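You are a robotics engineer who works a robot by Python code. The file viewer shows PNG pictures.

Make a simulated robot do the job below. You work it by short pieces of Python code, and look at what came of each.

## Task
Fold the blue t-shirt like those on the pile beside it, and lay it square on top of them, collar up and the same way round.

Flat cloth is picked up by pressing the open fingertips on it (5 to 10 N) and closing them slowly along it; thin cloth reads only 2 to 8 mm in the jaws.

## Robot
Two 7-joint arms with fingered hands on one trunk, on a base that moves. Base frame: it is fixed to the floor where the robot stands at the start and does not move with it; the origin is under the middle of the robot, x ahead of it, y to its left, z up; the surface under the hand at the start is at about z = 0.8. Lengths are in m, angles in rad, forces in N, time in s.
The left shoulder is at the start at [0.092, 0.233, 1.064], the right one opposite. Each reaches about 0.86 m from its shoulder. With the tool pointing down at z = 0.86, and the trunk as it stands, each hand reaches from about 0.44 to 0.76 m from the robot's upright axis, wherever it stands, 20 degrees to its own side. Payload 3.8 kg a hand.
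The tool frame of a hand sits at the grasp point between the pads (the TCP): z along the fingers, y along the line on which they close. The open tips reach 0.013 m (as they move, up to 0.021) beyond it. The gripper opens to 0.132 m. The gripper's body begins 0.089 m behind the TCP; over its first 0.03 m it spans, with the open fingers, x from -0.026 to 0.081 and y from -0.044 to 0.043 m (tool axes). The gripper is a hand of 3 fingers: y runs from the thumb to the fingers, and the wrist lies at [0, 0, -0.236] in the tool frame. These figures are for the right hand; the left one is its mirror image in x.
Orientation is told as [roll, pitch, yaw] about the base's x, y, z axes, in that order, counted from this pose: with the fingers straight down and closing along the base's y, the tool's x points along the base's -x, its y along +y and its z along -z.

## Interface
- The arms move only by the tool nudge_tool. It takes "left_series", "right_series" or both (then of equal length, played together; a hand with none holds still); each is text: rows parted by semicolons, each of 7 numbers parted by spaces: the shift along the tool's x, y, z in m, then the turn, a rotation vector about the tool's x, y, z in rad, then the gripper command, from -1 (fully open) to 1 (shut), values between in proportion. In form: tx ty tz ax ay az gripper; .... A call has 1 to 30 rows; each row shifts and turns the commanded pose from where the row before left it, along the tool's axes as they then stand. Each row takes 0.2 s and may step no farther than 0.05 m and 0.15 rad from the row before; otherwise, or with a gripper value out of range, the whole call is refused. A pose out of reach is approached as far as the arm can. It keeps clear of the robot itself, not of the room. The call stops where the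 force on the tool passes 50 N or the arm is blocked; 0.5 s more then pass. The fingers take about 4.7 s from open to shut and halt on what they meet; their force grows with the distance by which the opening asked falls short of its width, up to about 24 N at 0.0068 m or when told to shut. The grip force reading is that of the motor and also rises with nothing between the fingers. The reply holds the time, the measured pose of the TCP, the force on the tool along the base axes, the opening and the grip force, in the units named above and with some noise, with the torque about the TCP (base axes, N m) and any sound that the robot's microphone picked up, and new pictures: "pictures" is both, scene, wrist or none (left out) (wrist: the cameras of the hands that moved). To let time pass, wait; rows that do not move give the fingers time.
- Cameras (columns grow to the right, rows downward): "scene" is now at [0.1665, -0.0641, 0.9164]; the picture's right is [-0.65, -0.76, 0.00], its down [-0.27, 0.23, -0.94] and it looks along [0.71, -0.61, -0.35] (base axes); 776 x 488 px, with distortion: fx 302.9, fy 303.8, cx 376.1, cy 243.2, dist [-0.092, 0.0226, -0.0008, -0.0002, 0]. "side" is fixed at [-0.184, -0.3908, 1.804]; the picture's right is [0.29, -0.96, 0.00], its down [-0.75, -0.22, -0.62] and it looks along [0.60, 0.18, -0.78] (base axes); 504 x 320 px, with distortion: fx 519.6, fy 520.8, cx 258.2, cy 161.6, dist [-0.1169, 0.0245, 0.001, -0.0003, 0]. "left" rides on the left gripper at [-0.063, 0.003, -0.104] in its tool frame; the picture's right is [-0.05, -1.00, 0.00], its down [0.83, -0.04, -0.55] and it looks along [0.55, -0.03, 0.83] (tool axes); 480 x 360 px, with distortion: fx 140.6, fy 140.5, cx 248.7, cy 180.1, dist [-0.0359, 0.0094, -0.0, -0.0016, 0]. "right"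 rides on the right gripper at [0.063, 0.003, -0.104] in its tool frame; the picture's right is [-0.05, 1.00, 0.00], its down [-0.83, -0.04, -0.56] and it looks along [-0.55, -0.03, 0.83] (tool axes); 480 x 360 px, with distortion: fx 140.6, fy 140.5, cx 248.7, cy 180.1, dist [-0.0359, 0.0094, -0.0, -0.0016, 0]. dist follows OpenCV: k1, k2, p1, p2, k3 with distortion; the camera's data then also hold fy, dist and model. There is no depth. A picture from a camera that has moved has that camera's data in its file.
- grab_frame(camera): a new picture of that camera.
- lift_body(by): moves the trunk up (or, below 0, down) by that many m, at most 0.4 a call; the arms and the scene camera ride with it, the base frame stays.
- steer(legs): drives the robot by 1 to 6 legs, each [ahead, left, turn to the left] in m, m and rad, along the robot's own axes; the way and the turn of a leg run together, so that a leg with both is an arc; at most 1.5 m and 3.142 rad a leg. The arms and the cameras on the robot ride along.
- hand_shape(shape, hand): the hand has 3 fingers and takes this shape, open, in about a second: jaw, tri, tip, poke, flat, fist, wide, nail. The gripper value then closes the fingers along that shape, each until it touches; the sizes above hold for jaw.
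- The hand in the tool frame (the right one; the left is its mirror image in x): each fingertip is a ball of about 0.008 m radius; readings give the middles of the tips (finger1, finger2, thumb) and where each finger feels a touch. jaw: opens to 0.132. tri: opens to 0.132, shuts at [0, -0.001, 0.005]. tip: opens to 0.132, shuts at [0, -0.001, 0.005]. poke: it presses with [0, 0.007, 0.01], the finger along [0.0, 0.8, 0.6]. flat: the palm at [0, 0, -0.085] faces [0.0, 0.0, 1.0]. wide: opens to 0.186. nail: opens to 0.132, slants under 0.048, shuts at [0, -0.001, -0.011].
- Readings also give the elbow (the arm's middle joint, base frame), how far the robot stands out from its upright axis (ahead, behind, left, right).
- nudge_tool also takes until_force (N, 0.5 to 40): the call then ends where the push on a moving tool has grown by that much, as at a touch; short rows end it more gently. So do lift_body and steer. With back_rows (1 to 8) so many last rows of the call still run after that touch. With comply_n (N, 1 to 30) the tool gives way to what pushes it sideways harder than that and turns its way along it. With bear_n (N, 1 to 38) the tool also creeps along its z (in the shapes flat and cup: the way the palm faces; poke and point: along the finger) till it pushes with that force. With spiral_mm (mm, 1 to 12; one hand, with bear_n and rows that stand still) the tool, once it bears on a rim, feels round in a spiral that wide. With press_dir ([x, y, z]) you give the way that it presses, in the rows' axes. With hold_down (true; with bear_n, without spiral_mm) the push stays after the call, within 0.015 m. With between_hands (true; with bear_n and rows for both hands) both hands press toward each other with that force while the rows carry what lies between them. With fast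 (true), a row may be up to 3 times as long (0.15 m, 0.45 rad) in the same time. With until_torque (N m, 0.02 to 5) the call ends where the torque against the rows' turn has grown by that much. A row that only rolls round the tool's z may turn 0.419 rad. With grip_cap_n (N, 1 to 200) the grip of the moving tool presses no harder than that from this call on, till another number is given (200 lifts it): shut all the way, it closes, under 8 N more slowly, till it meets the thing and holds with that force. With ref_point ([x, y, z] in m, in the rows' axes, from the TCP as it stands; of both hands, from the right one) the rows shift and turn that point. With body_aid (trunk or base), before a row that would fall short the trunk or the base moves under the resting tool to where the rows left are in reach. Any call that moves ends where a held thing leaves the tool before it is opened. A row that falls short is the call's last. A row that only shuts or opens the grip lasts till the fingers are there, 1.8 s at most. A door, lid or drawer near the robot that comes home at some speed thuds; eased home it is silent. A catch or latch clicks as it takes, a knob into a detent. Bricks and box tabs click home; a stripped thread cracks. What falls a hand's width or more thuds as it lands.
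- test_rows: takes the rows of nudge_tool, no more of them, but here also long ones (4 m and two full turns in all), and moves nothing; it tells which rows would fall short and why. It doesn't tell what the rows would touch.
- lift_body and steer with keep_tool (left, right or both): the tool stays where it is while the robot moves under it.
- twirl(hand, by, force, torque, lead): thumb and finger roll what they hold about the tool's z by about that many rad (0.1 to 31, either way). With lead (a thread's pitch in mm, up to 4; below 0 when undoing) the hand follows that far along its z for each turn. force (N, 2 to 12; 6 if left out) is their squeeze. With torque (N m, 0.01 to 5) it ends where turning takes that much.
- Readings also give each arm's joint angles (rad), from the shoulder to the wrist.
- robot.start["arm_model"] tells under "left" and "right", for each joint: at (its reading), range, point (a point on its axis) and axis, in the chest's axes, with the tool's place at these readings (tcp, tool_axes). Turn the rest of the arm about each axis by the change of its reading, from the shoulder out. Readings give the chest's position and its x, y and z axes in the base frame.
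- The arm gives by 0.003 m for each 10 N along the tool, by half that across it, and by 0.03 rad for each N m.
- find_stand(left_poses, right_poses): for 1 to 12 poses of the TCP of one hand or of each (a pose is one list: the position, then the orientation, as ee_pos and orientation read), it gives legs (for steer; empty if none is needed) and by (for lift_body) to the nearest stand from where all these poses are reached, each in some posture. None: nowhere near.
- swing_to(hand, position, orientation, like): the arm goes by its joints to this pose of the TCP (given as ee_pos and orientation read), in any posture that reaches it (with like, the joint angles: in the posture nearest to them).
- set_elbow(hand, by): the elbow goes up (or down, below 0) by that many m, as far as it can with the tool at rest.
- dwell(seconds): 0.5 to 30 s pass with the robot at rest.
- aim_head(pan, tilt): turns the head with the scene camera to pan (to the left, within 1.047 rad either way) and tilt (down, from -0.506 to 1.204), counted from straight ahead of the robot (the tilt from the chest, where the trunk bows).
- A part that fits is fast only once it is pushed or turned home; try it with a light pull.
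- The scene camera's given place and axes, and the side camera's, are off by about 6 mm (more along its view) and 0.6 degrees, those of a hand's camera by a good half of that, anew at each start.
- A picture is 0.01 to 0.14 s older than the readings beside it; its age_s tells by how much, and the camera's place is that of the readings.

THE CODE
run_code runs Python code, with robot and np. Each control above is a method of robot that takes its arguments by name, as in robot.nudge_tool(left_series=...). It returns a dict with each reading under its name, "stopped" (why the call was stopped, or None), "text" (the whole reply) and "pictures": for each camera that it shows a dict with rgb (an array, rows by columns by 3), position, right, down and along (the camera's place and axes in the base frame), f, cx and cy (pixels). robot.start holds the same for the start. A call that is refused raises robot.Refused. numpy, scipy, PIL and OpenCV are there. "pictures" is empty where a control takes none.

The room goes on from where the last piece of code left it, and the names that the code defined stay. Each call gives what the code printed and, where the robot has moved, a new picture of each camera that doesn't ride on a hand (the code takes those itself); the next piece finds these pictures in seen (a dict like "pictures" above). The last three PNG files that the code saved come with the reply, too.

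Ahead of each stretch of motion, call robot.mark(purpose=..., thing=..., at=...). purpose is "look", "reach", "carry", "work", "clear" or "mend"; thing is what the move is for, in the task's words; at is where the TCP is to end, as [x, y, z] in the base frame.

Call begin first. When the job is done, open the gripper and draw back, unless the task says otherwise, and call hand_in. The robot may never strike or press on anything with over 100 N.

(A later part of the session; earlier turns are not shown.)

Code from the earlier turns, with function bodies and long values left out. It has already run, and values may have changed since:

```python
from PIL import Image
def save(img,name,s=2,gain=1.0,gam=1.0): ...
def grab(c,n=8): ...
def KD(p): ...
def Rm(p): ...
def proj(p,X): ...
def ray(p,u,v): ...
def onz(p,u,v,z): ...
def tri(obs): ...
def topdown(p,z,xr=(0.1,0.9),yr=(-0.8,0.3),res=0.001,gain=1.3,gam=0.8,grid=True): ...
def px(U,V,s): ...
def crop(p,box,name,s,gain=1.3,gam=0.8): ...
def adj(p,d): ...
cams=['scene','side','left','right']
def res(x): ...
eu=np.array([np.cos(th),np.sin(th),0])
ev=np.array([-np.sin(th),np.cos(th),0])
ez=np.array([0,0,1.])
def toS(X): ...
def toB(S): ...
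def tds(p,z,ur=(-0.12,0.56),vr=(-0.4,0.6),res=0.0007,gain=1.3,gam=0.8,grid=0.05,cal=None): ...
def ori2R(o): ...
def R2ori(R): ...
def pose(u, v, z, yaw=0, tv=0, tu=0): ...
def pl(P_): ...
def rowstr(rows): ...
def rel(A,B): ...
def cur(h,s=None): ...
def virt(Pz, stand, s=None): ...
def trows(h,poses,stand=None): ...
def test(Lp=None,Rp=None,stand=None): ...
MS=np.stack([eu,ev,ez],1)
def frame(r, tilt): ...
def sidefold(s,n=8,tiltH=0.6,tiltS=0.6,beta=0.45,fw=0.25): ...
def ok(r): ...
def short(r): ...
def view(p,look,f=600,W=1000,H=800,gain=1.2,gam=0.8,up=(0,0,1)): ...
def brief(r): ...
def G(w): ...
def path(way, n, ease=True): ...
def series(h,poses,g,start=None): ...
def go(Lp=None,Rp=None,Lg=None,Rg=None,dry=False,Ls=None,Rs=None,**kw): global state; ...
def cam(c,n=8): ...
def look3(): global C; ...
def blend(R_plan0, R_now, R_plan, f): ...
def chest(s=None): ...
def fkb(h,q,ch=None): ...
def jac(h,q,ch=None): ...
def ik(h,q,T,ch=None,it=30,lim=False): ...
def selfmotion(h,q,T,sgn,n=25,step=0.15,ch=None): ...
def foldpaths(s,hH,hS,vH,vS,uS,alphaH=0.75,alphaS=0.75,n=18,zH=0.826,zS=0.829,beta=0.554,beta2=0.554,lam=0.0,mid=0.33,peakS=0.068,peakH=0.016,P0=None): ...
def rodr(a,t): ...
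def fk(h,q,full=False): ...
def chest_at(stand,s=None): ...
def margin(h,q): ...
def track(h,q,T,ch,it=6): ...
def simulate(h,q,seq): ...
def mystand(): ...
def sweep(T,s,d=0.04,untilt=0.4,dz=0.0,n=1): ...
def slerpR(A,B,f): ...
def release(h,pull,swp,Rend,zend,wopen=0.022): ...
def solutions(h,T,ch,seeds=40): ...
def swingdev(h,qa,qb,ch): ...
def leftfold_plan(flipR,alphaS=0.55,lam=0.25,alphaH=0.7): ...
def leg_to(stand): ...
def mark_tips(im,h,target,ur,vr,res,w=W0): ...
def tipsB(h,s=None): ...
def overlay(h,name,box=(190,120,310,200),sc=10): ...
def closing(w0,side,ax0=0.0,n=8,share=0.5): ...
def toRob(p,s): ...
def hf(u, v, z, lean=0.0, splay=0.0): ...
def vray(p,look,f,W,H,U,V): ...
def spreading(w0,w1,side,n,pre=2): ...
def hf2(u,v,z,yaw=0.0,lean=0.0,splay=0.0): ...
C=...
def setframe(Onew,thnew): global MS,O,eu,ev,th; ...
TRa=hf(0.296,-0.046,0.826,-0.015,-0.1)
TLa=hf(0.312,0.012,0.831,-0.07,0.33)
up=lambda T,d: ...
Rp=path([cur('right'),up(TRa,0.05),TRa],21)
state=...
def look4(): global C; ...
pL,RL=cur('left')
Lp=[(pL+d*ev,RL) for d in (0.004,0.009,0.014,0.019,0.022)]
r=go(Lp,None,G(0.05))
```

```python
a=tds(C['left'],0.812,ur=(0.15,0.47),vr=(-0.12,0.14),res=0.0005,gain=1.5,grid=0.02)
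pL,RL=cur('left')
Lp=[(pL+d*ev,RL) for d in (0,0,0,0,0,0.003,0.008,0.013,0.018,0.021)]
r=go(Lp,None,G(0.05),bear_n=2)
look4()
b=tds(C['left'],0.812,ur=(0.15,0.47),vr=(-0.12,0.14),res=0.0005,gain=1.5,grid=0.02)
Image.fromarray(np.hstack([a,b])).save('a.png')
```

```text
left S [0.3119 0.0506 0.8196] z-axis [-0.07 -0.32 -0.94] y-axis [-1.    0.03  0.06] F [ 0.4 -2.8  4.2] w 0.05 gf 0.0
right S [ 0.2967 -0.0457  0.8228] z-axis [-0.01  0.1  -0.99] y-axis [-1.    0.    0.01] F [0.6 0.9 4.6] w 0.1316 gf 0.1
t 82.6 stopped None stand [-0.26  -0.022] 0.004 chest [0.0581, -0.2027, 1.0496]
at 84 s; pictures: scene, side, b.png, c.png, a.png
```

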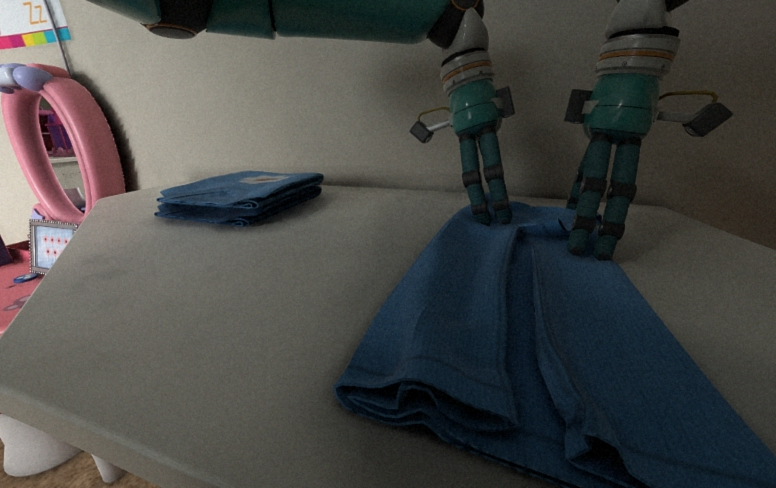

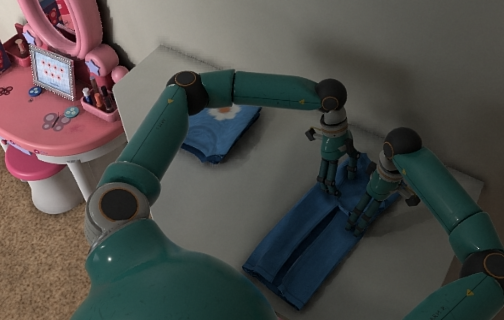

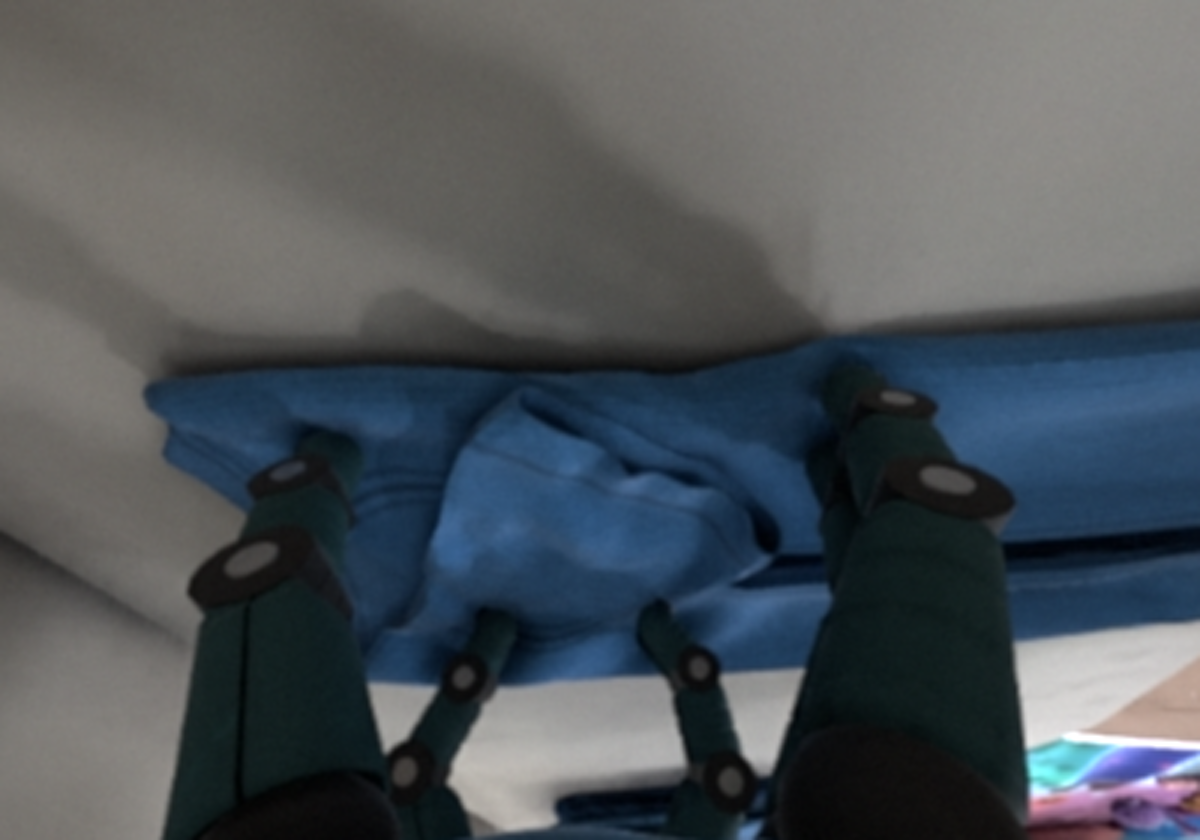

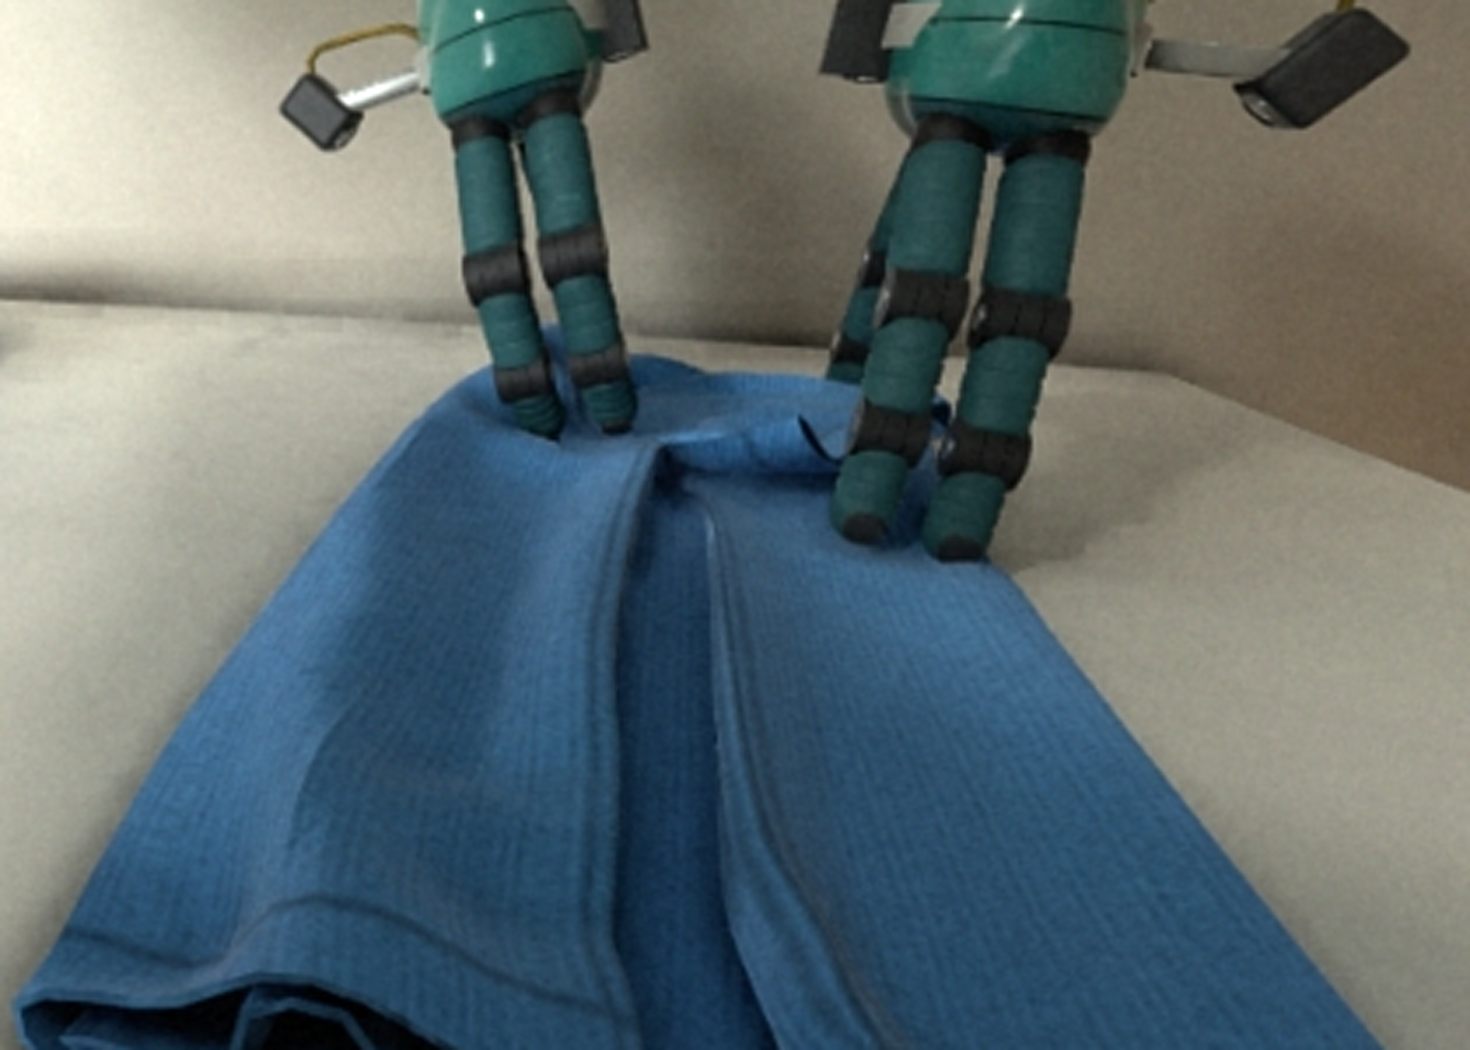

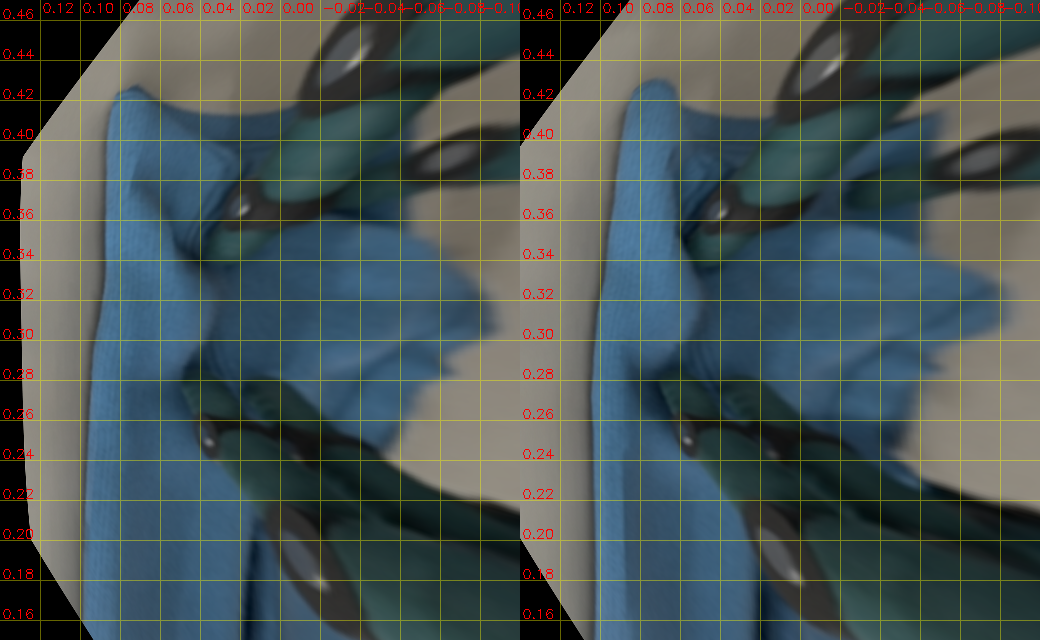

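```python
pL,RL=cur('left'); pR,RR=cur('right')
t=np.arange(1,13)/12; f=0.5*t+0.5*t*t*(3-2*t); D=0.085
Lp=[(pL-D*x*eu,RL) for x in f]; Rp=[(pR-D*x*eu,RR) for x in f]
robot.mark(purpose='work',thing='blue t-shirt: slide the hem over the table edge',at=[float(x) for x in Lp[-1][0]])
r=go(Lp,Rp,G(0.05),-1,bear_n=4)
look4()
Image.fromarray(tds(C['side'],0.81,ur=(-0.12,0.46),vr=(-0.2,0.2),res=0.0005,gain=1.8,grid=0.02)).save('b.png')
```

```text
left S [0.2277 0.0523 0.8196] z-axis [-0.07 -0.32 -0.94] y-axis [-1.    0.03  0.06] F [ 1.4 -1.   4.2] w 0.0496 gf 0.1
right S [ 0.2121 -0.0451  0.822 ] z-axis [-0.01  0.1  -0.99] y-axis [-1.   -0.    0.01] F [1.  1.2 4.9] w 0.1314 gf 0.0
t 87.0 stopped None stand [-0.26  -0.022] 0.004 chest [0.0585, -0.2027, 1.0496]
at 87 s; pictures: scene, side, a.png, c.png, b.png
```

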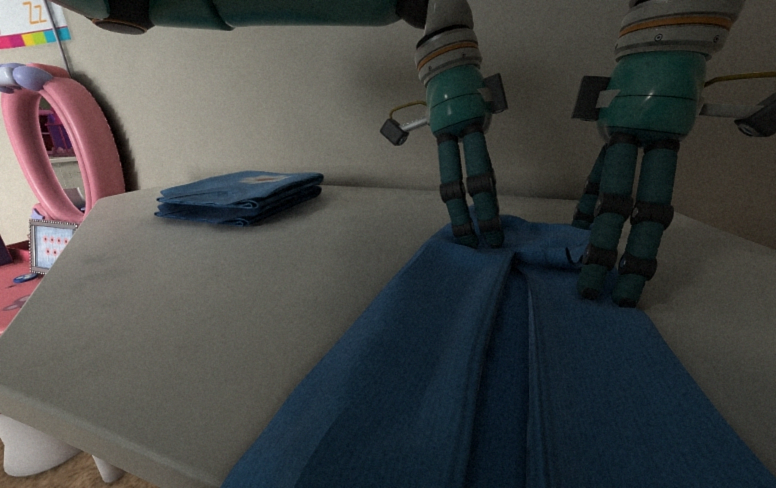

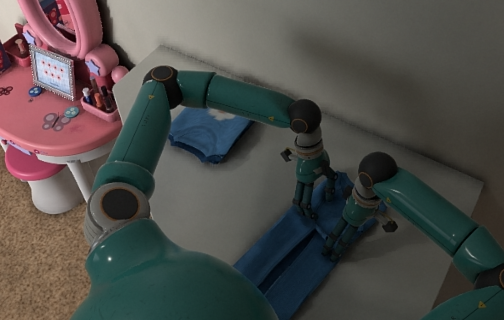

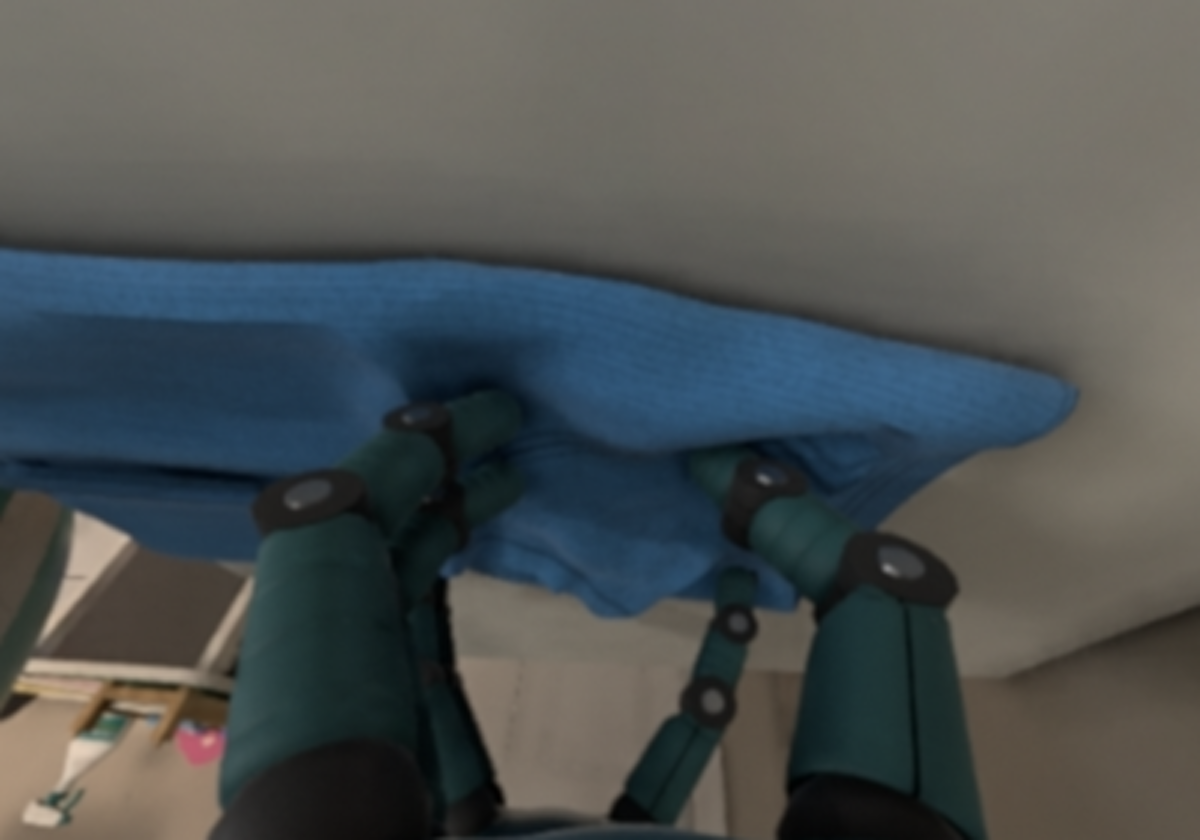

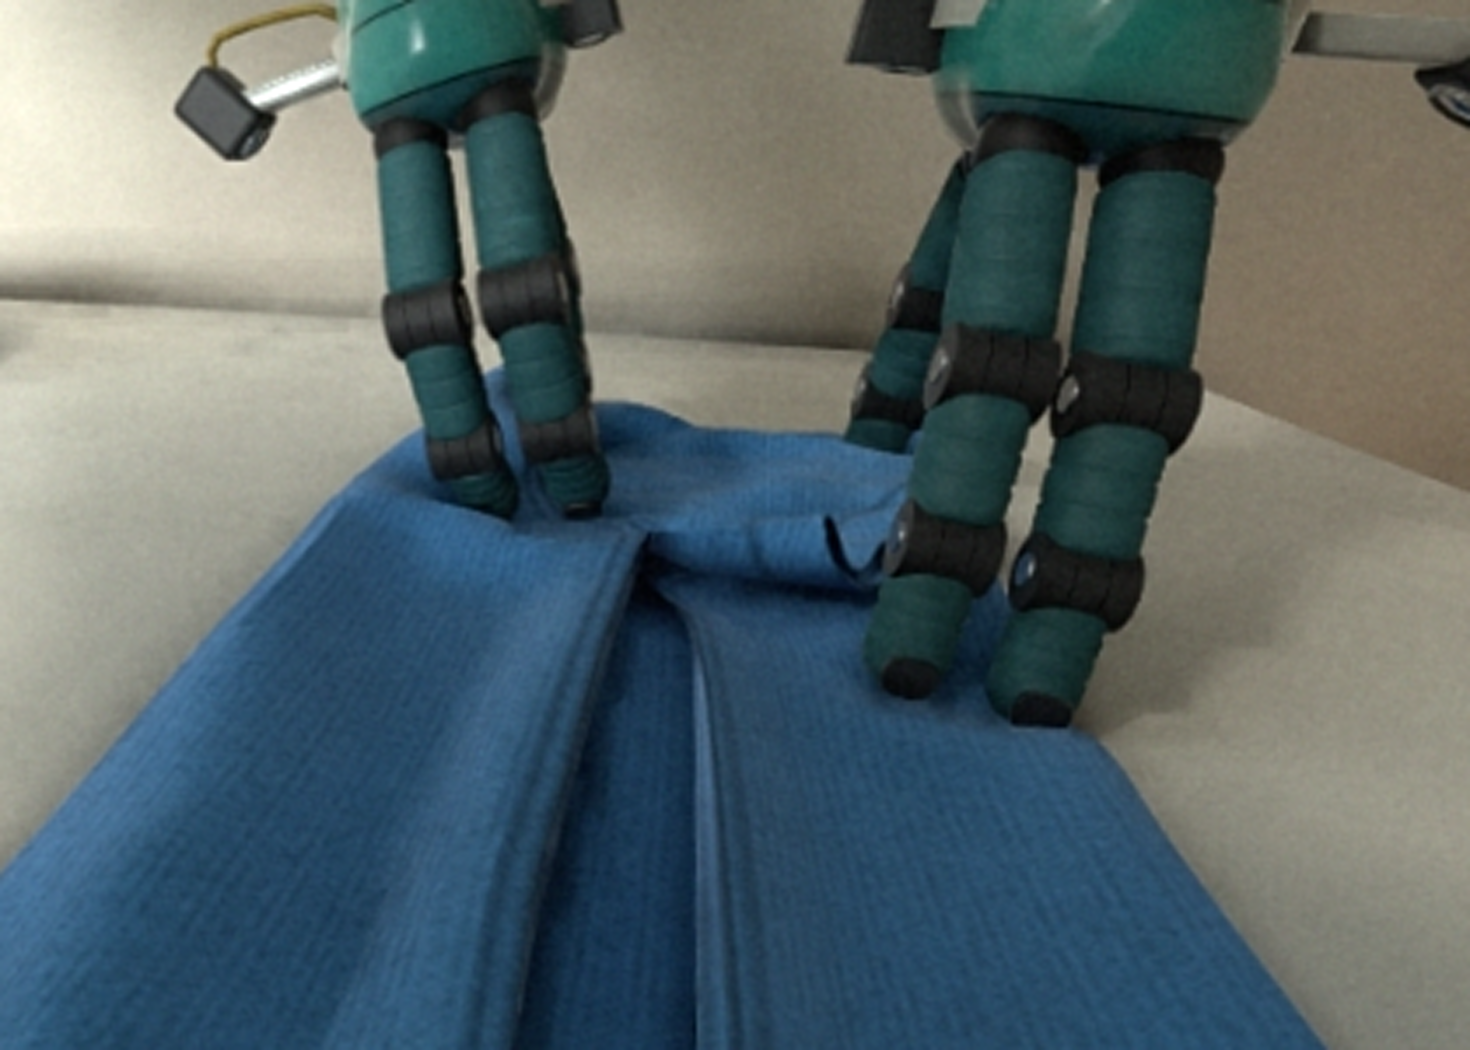

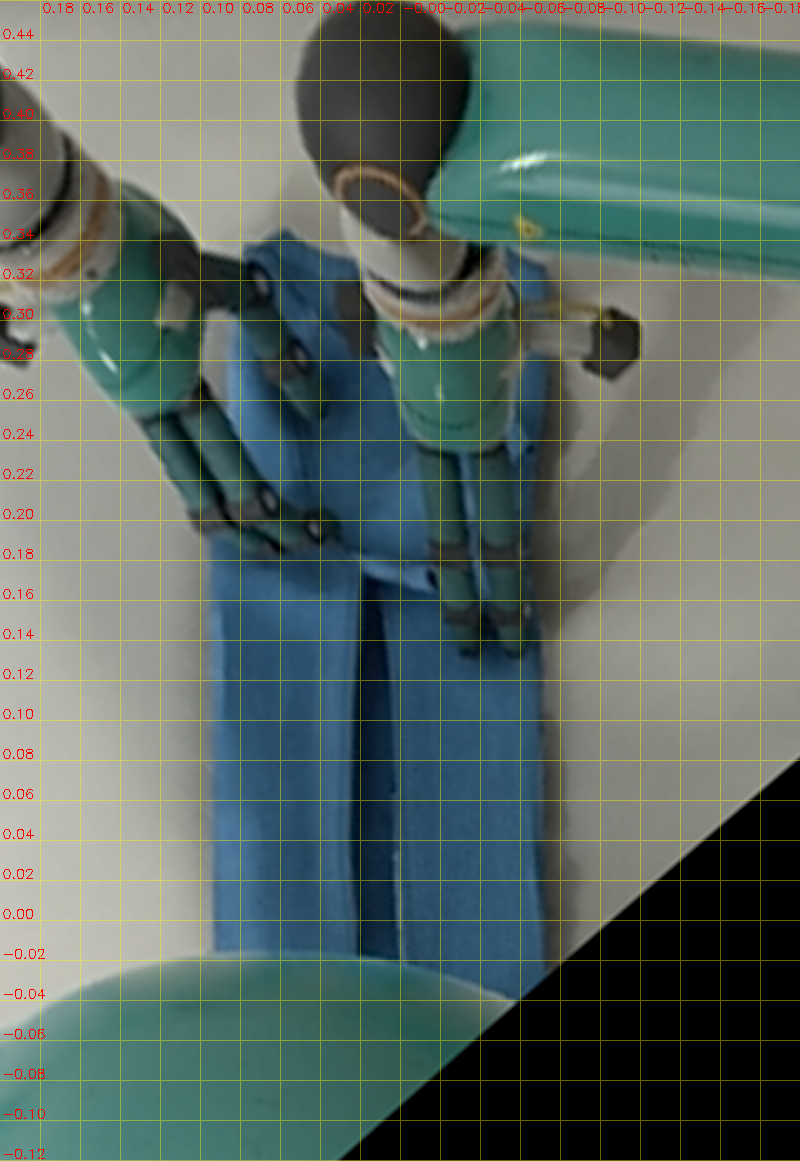

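```python
def hg(u,v,z,lean=0.0,splay=0.0):
    R=MS@np.stack([[0,-1.,0],[-1.,0,0],[0,0,-1.]],1)
    return toB([u,v,z]),rodr(ev,-lean)@rodr(eu,-splay)@R
vc=0.014; hv=0.047; SP=0.17
def pair(lst,vc=vc,hv=hv,sp=SP): return [hg(u,vc+hv,z,l,sp) for u,z,l in lst],[hg(u,vc-hv,z,l,-sp) for u,z,l in lst]
for u1 in (-0.55,-0.58,-0.62):
  for ln in (0.9,1.15):
    a,b=pair([(-0.10,0.90,0.7),(-0.11,0.81,ln),(-0.066,0.803,ln),(-0.05,0.87,0.8),(-0.015,0.92,0.45)])
    print(u1,ln,short(test(Lp=a,Rp=b,stand=(u1,0.011,0))), [round(float(simulate(h,state[h+'_joint angles'],[(x,chest_at((u1,0.011,0))) for x in path([ (virt(cur(h),(2*-0.26-u1,-0.022*2-0.011,0))[0],cur(h)[1]) ]+T,16)])[0]),2) for h,T in (('left',a),('right',b))])
for u2 in (-0.305,-0.32):
  for ln in (-0.2,-0.35):
    a,b=pair([(0.26,0.92,0.3),(0.30,0.88,0),(0.317,0.845,ln),(0.36,0.845,0)])
    print(u2,ln,short(test(Lp=a,Rp=b,stand=(u2,0.011,0))))
```

```text
-0.55 0.9 l:row 2 (row 2: joint 4, 6 at its end (1 is at the shoulder); short by 0.076 m and 0.175 rad; ano [-0.05, -0.03]
-0.55 1.15 l:row 2, 3 (row 2: joint 4, 6 at its end (1 is at the shoulder); short by 0.081 m and 0.401 rad;  | r:row 2 (row 2: joint 4 at its end (1 is at the shoulder); short by 0.078 m and 0.384 rad; anothe [-0.08, -0.06]
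-0.58 0.9 OK [0.03, 0.06]
-0.58 1.15 OK [-0.06, -0.03]
-0.62 0.9 OK [0.1, 0.12]
-0.62 1.15 OK [-0.12, -0.09]
-0.305 -0.2 OK
-0.305 -0.35 OK
-0.32 -0.2 OK
-0.32 -0.35 l:row 3, 4 (row 3: the arm is stretched; short by 0.007 m and 0.052 rad; another posture of the a | r:row 3, 4 (row 3: the arm is stretched; short by 0.009 m and 0.087 rad; another posture of the a
at 87 s; pictures: scene, side
```

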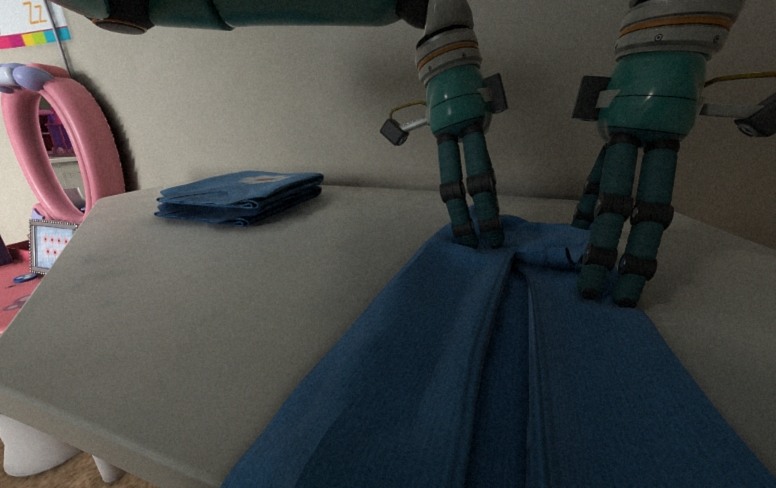

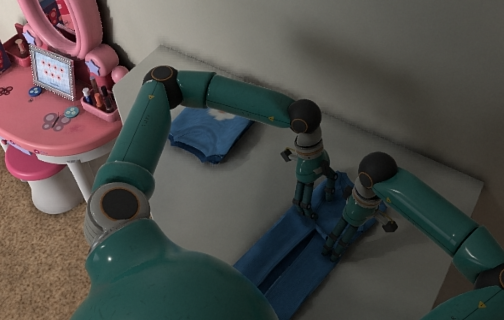

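```python
def seq_for(u1,u2,ln):
    st1=(u1,0.011,0); st2=(u2,0.011,0)
    a1,b1=pair([(-0.09,0.90,0.55),(-0.105,0.84,ln),(-0.10,0.806,ln),(-0.066,0.803,ln),(-0.055,0.86,0.7),(-0.02,0.92,0.35)])
    a2,b2=pair([(-0.02+u2-u1,0.92,0.35),(0.305,0.88,0),(0.317,0.845,-0.25),(0.36,0.845,0)])
    return [virt(x,st1) for x in a1]+[virt(x,st2) for x in a2],[virt(x,st1) for x in b1]+[virt(x,st2) for x in b2]
for u1,ln in [(-0.60,0.8),(-0.62,0.9),(-0.66,0.9),(-0.66,1.0)]:
    a,b=seq_for(u1,-0.305,ln); print(u1,ln,short(test(Lp=a,Rp=b)))
    q=np.array(state['left_joint angles']); prev=cur('left')
    for k,T in enumerate(a):
        for x in path([prev,T],4,False): q,e,pp=track('left',q,x,chest(),it=3)
        prev=T
        if k in (0,2,3,5,8): print('   ',k,q.round(2),round(e,4),pp[3].round(2))
```

```text
-0.6 0.8 OK
    0 [ 2.1   1.07 -1.34  2.22 -1.96  1.35  1.65] 0.0 [0.52 0.02 1.12]
    2 [ 1.94  0.96 -1.63  2.36 -2.63  1.42  1.98] 0.0 [ 0.52 -0.01  1.06]
    3 [ 1.97  0.97 -1.66  2.25 -2.61  1.3   1.93] 0.0 [ 0.52 -0.    1.07]
    5 [ 2.25  1.01 -1.47  1.77 -1.58  1.24  1.26] 0.0 [ 0.51 -0.01  1.15]
    8 [ 2.12  0.56 -1.5   0.7  -1.1   1.63  0.62] 0.0 [ 0.49 -0.14  1.08]
-0.62 0.9 OK
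    0 [ 2.09  1.07 -1.34  2.15 -1.96  1.33  1.59] 0.0 [0.52 0.02 1.11]
    2 [ 1.95  0.94 -1.7   2.33 -2.76  1.42  2.01] 0.0 [ 0.52 -0.01  1.06]
    3 [ 2.01  0.95 -1.75  2.22 -2.74  1.3   2.01] 0.0 [ 0.52 -0.01  1.07]
    5 [ 2.29  0.99 -1.54  1.69 -1.54  1.19  1.2 ] 0.0 [ 0.51 -0.02  1.16]
    8 [ 2.13  0.56 -1.53  0.7  -1.08  1.62  0.61] 0.0 [ 0.49 -0.14  1.08]
-0.66 0.9 OK
    0 [ 2.08  1.04 -1.35  2.   -1.95  1.28  1.47] 0.0 [0.52 0.01 1.11]
    2 [ 1.91  0.96 -1.63  2.2  -2.74  1.31  1.91] 0.0 [ 0.52 -0.    1.05]
    3 [ 1.95  0.95 -1.67  2.08 -2.71  1.2   1.89] 0.0 [ 0.52 -0.01  1.06]
    5 [ 2.24  0.92 -1.5   1.5  -1.52  1.21  1.07] 0.0 [ 0.51 -0.04  1.14]
    8 [ 2.12  0.56 -1.51  0.7  -1.09  1.63  0.61] 0.0 [ 0.49 -0.14  1.08]
-0.66 1.0 OK
    0 [ 2.08  1.04 -1.35  2.   -1.95  1.28  1.47] 0.0 [0.52 0.01 1.11]
    2 [ 1.98  0.93 -1.77  2.22 -2.88  1.36  2.04] 0.0 [ 0.52 -0.02  1.06]
    3 [ 2.06  0.91 -1.86  2.11 -2.85  1.23  2.08] 0.0 [ 0.52 -0.03  1.08]
    5 [ 2.33  0.92 -1.63  1.5  -1.45  1.13  1.06] 0.0 [ 0.5  -0.04  1.16]
    8 [ 2.14  0.56 -1.57  0.7  -1.04  1.61  0.6 ] 0.0 [ 0.49 -0.14  1.08]
at 87 s; pictures: scene, side
```

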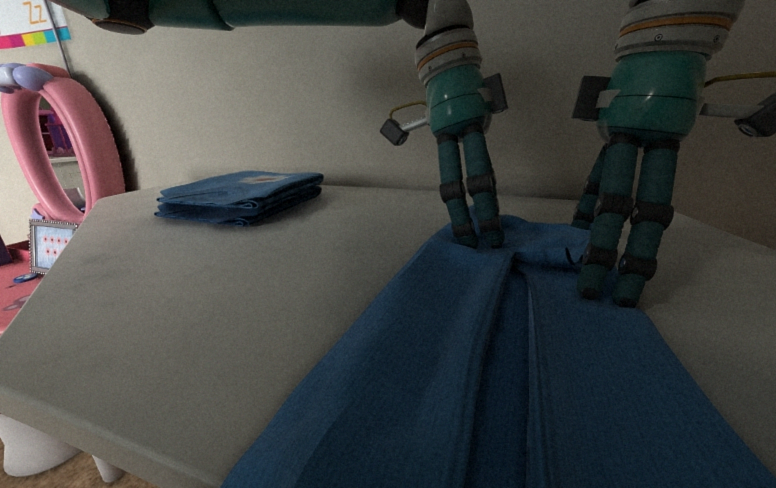

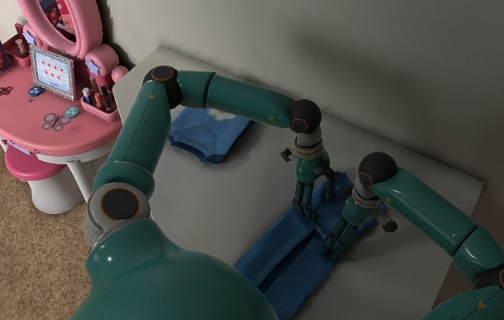

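```python
S1=(-0.60,0.011,0.0)
a,b=pair([(-0.085,0.895,0.55)]); TLw=virt(a[0],S1); TRw=virt(b[0],S1)
pL,RL=cur('left'); pR,RR=cur('right')
Lp=path([(pL,RL),(pL+0.03*ez,RL),TLw],12); Rp=path([(pR,RR),(pR+0.03*ez,RR),TRw],12)
robot.mark(purpose='reach',thing='blue t-shirt, hem',at=[float(x) for x in toB([-0.066,vc,0.803])])
r=go(Lp,Rp,[G(0.05)]*4+[G(0.066)]*8,[-1]*3+[G(0.066)]*9)
if r:
    state=robot.steer(legs=[leg_to(S1)]); brief(state)
    C={c:cam(c) for c in cams}
    crop(C['scene'],(400,170,660,330),'c.png',6,2.4)
    Image.fromarray(tds(C['side'],0.81,ur=(-0.12,0.46),vr=(-0.2,0.2),res=0.0005,gain=1.8,grid=0.02)).save('b.png')
    a=tds(C['left'],0.805,ur=(-0.14,0.4),vr=(-0.14,0.16),res=0.0005,gain=1.3,grid=0.02); b=tds(C['right'],0.805,ur=(-0.14,0.4),vr=(-0.14,0.16),res=0.0005,gain=1.3,grid=0.02)
    Image.fromarray(np.hstack([a,b])).save('a.png')
```

```text
left S [0.2528 0.0299 0.8926] z-axis [ 0.52 -0.17 -0.84] y-axis [-0.85 -0.01 -0.52] F [ 0.3  0.3 -0.5] w 0.065 gf 0.0
right S [ 0.2547 -0.064   0.8933] z-axis [ 0.51  0.17 -0.84] y-axis [-0.85 -0.   -0.52] F [-0.6  1.  -1. ] w 0.066 gf 0.0
t 90.3 stopped None stand [-0.26  -0.022] 0.004 chest [0.0585, -0.2029, 1.0506]
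left S [-0.0902  0.0594  0.8935] z-axis [ 0.51 -0.17 -0.84] y-axis [-0.85  0.   -0.52] F [ 0.   0.1 -0.3] w 0.065 gf 0.0
right S [-0.0906 -0.0345  0.8932] z-axis [ 0.52  0.16 -0.84] y-axis [-0.85  0.01 -0.52] F [-0.7  0.7 -0.7] w 0.066 gf 0.1
t 92.9 stopped None stand [-0.61   0.009] -0.004 chest [-0.2397, -0.0269, 1.0508]
at 93 s; pictures: scene, side, c.png, b.png, a.png
```

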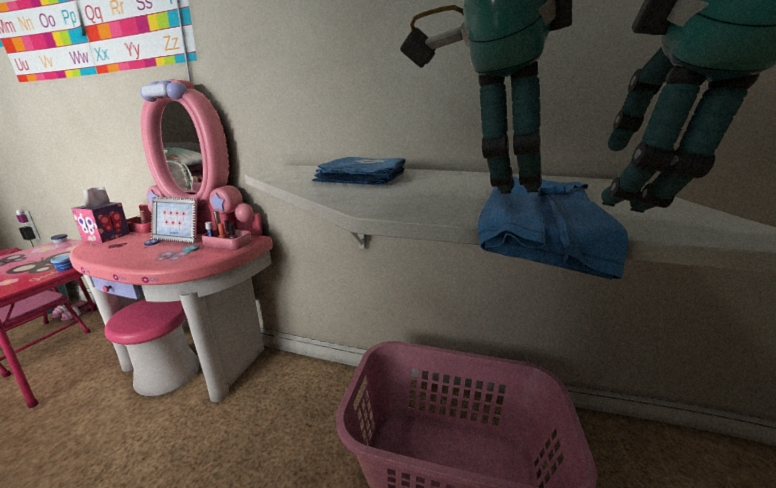

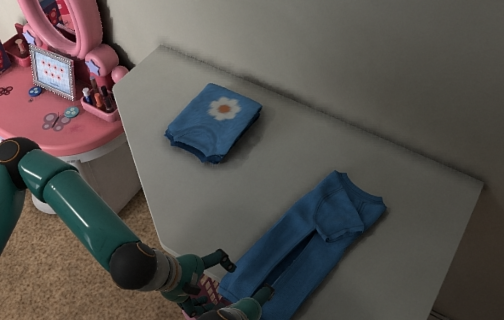

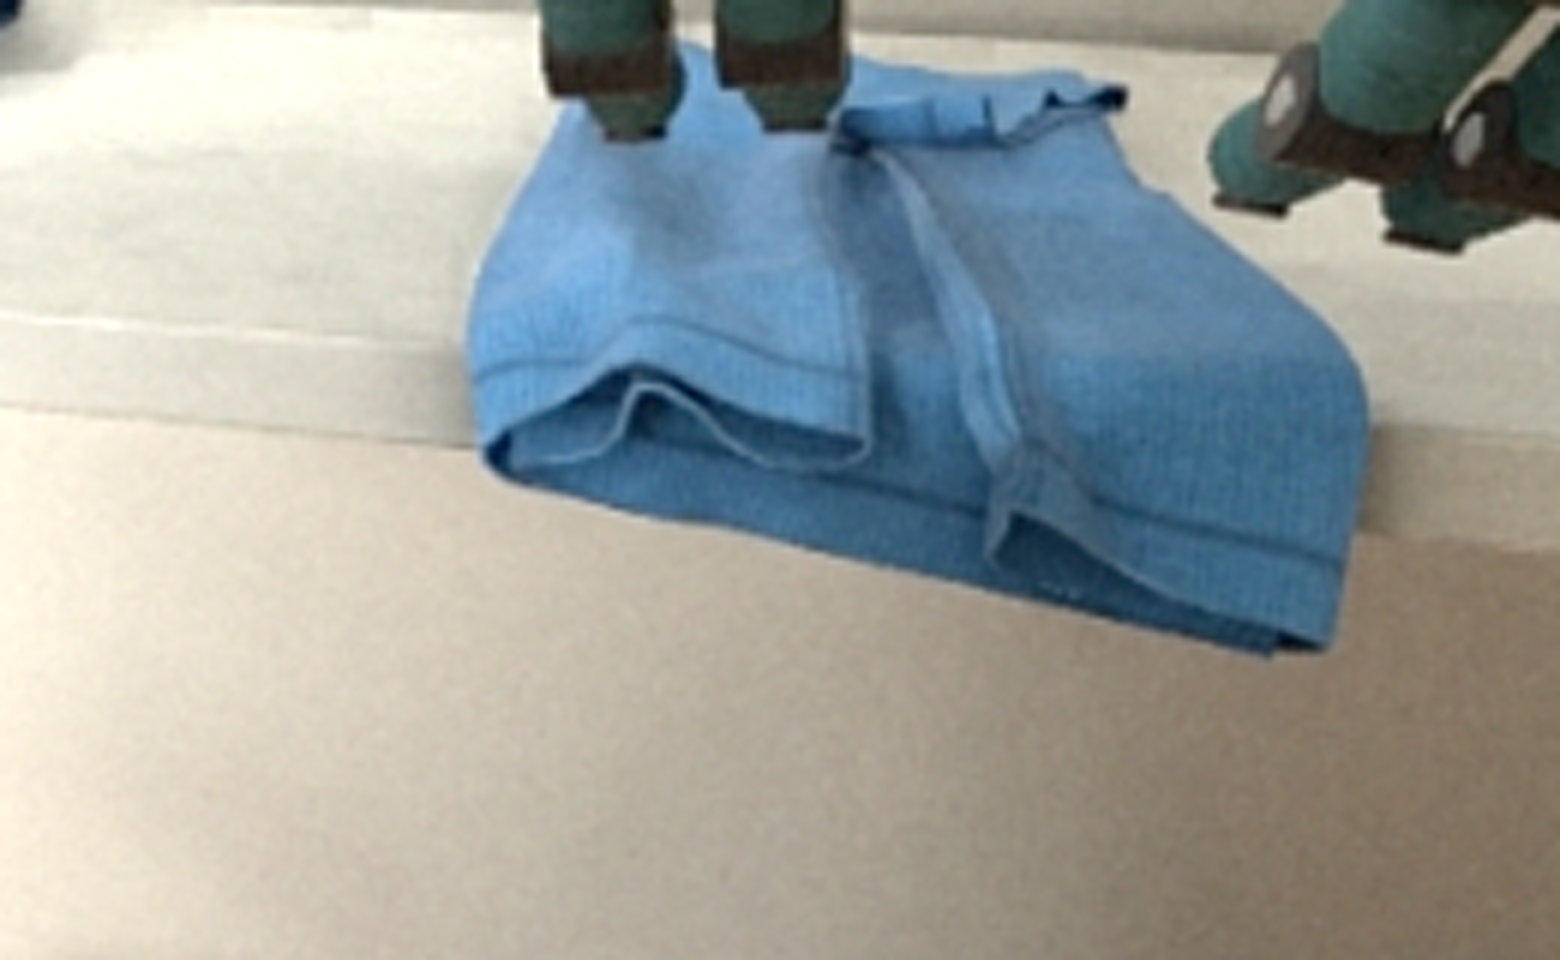

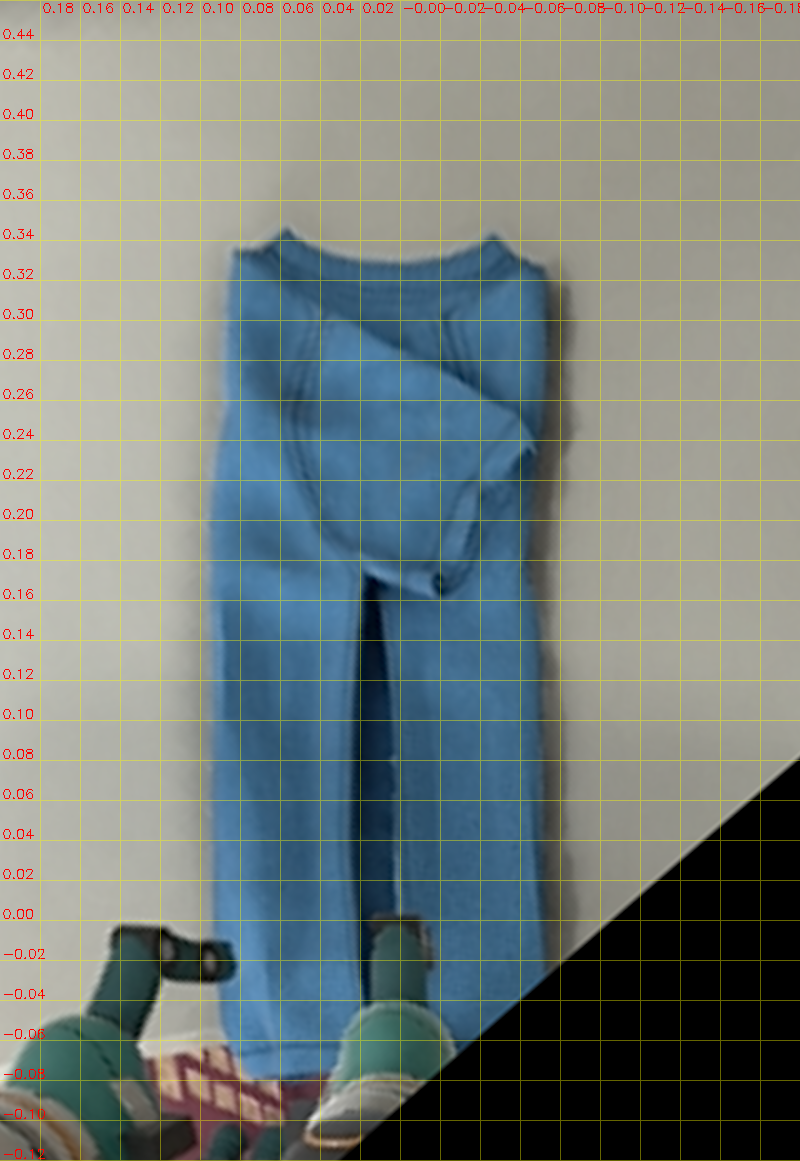

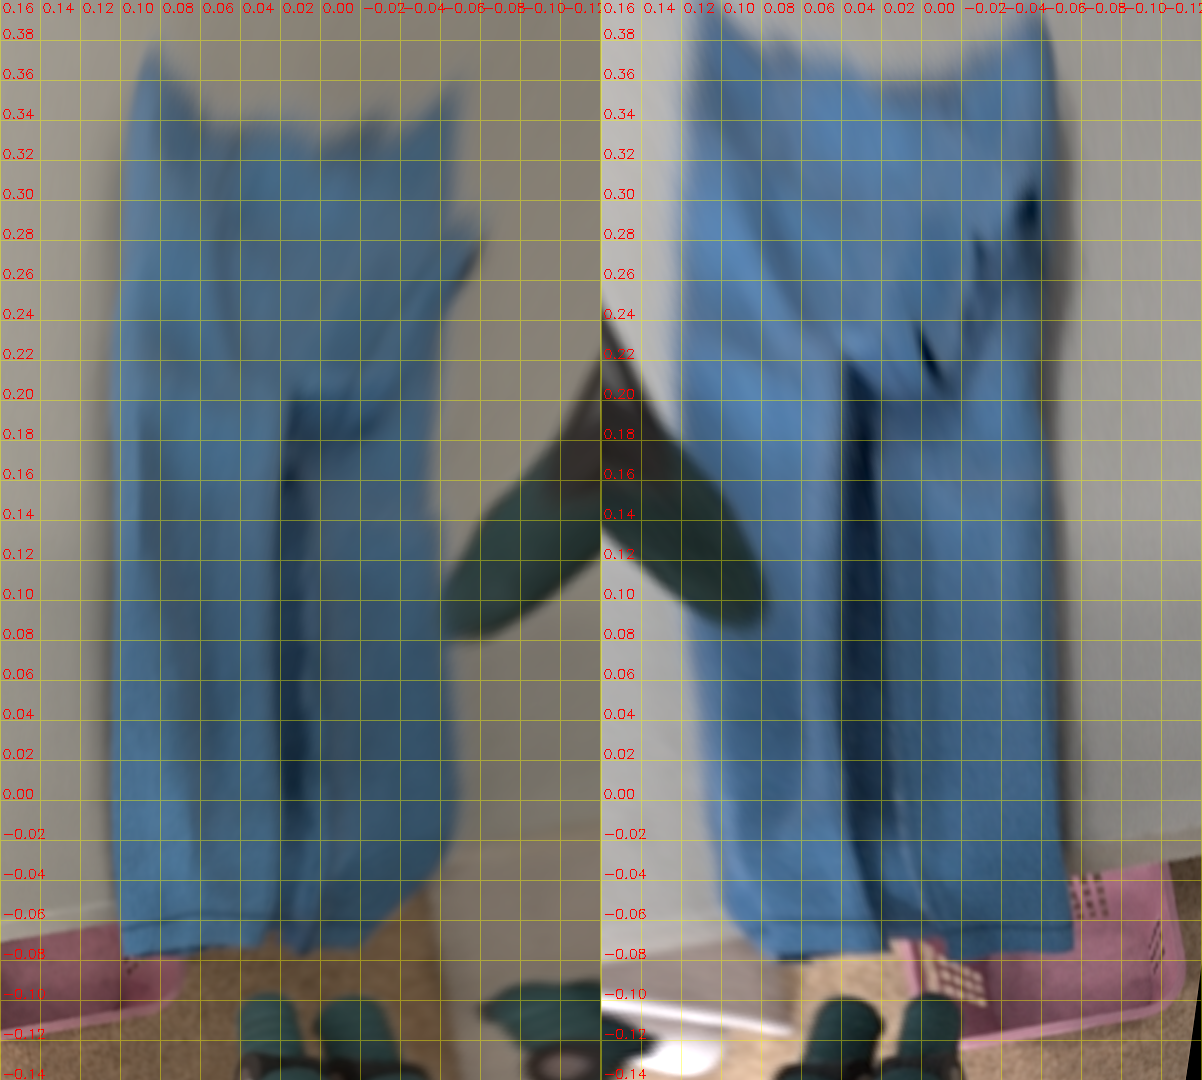

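```python
LK=toB([-0.06,0.01,0.79])
Image.fromarray(view(C['left'],LK,f=900,W=1000,H=700,gain=1.5)).save('a.png')
Image.fromarray(view(C['right'],LK,f=900,W=1000,H=700,gain=1.3)).save('b.png')
print(toS(C['left']['position']),toS(C['right']['position']),toS(C['scene']['position']))
```

```text
[-0.14344622  0.14142083  0.96974241] [-0.14545442 -0.11132801  0.97067627] [-0.42280445  0.04979569  0.91420533]
at 93 s; pictures: a.png, b.png
```

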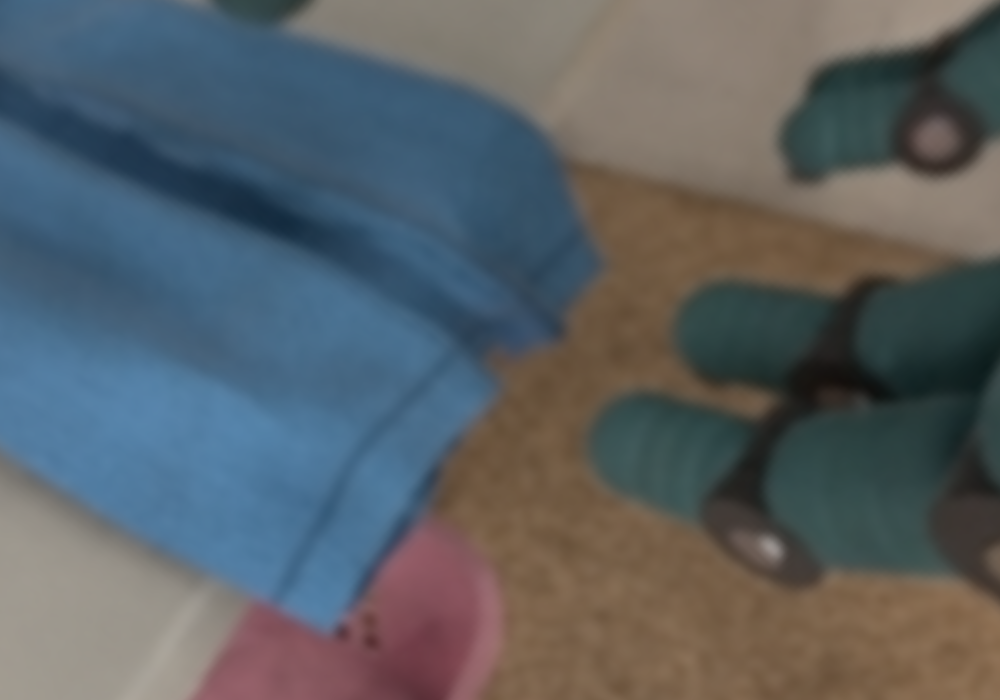

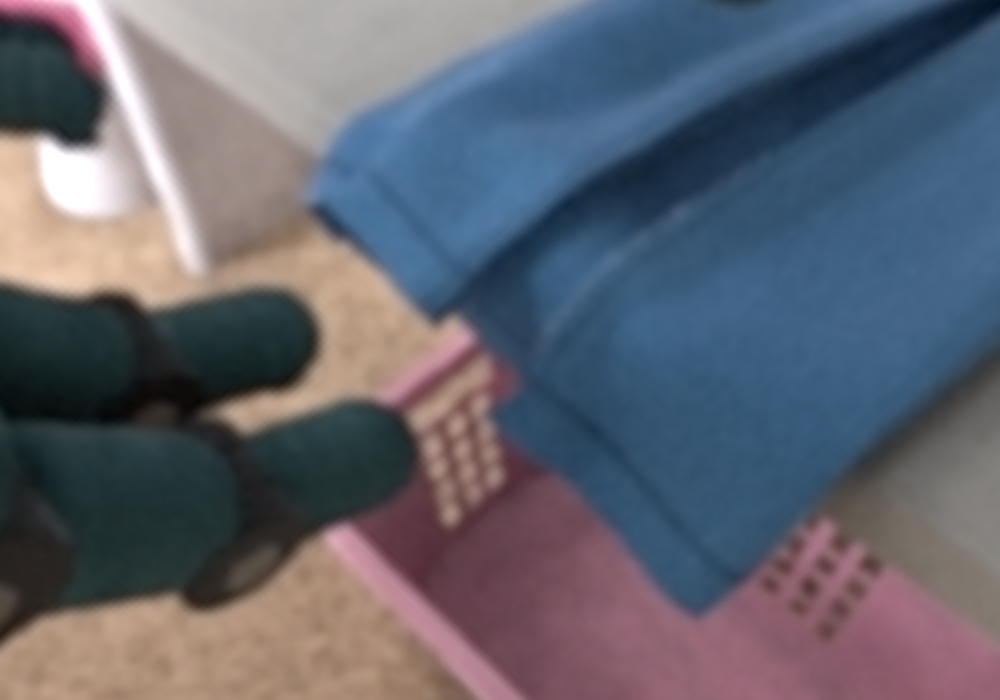

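```python
def sc(U,V,box=(400,170),s=6): return (C['scene'],box[0]+(U+0.5)/s-0.5,box[1]+(V+0.5)/s-0.5)
def lw(U,V): return (C['left'],)+vray(C['left'],LK,900,1000,700,U,V)
def rw(U,V): return (C['right'],)+vray(C['right'],LK,900,1000,700,U,V)
for k,o in {'left corner':[sc(485,450),lw(335,633),rw(312,200)],'left flap tip':[sc(868,445),lw(498,385),rw(435,320)],'right flap tip':[sc(992,555),lw(565,335),rw(497,420)],'right corner':[sc(1330,645),lw(605,262),rw(700,615)]}.items():
    X,e=tri(o); X2,e2=tri(o[1:]); print(k,toS(X).round(4),e,toS(X2).round(4))
for p,U,V in (lw(205,580),lw(130,698),lw(550,100),lw(600,10),rw(850,475),rw(990,555),rw(300,140),rw(140,20)): print(toS(onz(p,U,V,0.80)).round(3))
for U,V in [(100,325),(440,347),(1400,422),(1540,430)]: print('scene',toS(onz(*sc(U,V),0.8)).round(3))
# base hem edge (lowest layer) in the scene picture, at the u found
for U,V in [(600,508),(750,532),(900,566),(1100,610),(1270,655)]:
    p,a,b=sc(U,V); d=ray(p,a,b); print([toS(p['position']+d*((u_-toS(p['position'])[0])/(d@eu))).round(3) for u_ in (-0.065,-0.075)])
```

```text
left corner [-0.0718  0.089   0.7875] [array([-5.2, -1.6]), array([0.3, 3.8]), array([ 0.2, -1.4])] [-0.0716  0.0933  0.7873]
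left flap tip [-0.0701  0.0205  0.7972] [array([-5.3, -0.1]), array([-0.5,  2.8]), array([-0.6, -1.4])] [-0.0695  0.0244  0.7957]
right flap tip [-0.0712 -0.0072  0.7838] [array([-1.2, -2.7]), array([-1. , -0.5]), array([ 0.3, -1.8])] [-0.0715 -0.0059  0.7872]
right corner [-0.0553 -0.0669  0.764 ] [array([-4.2,  2.6]), array([0.7, 2.1]), array([-0.4,  0.2])] [-0.0537 -0.066   0.7582]
[-0.047  0.102  0.8  ]
[-0.052  0.127  0.8  ]
[-0.02  -0.083  0.8  ]
[-0.007 -0.143  0.8  ]
[-0.022 -0.07   0.8  ]
[-0.013 -0.1    0.8  ]
[-0.067  0.106  0.8  ]
[-0.082  0.199  0.8  ]
scene [-0.068  0.165  0.8  ]
scene [-0.052  0.096  0.8  ]
scene [-0.016 -0.083  0.8  ]
scene [-0.009 -0.108  0.8  ]
[array([-0.065,  0.06 ,  0.776]), array([-0.075,  0.06 ,  0.779])]
[array([-0.065,  0.032,  0.776]), array([-0.075,  0.033,  0.779])]
[array([-0.065,  0.005,  0.774]), array([-0.075,  0.006,  0.777])]
[array([-0.065, -0.03 ,  0.771]), array([-0.075, -0.028,  0.775])]
[array([-0.065, -0.058,  0.768]), array([-0.075, -0.055,  0.772])]
at 93 s; pictures: none, as the robot has not moved
```

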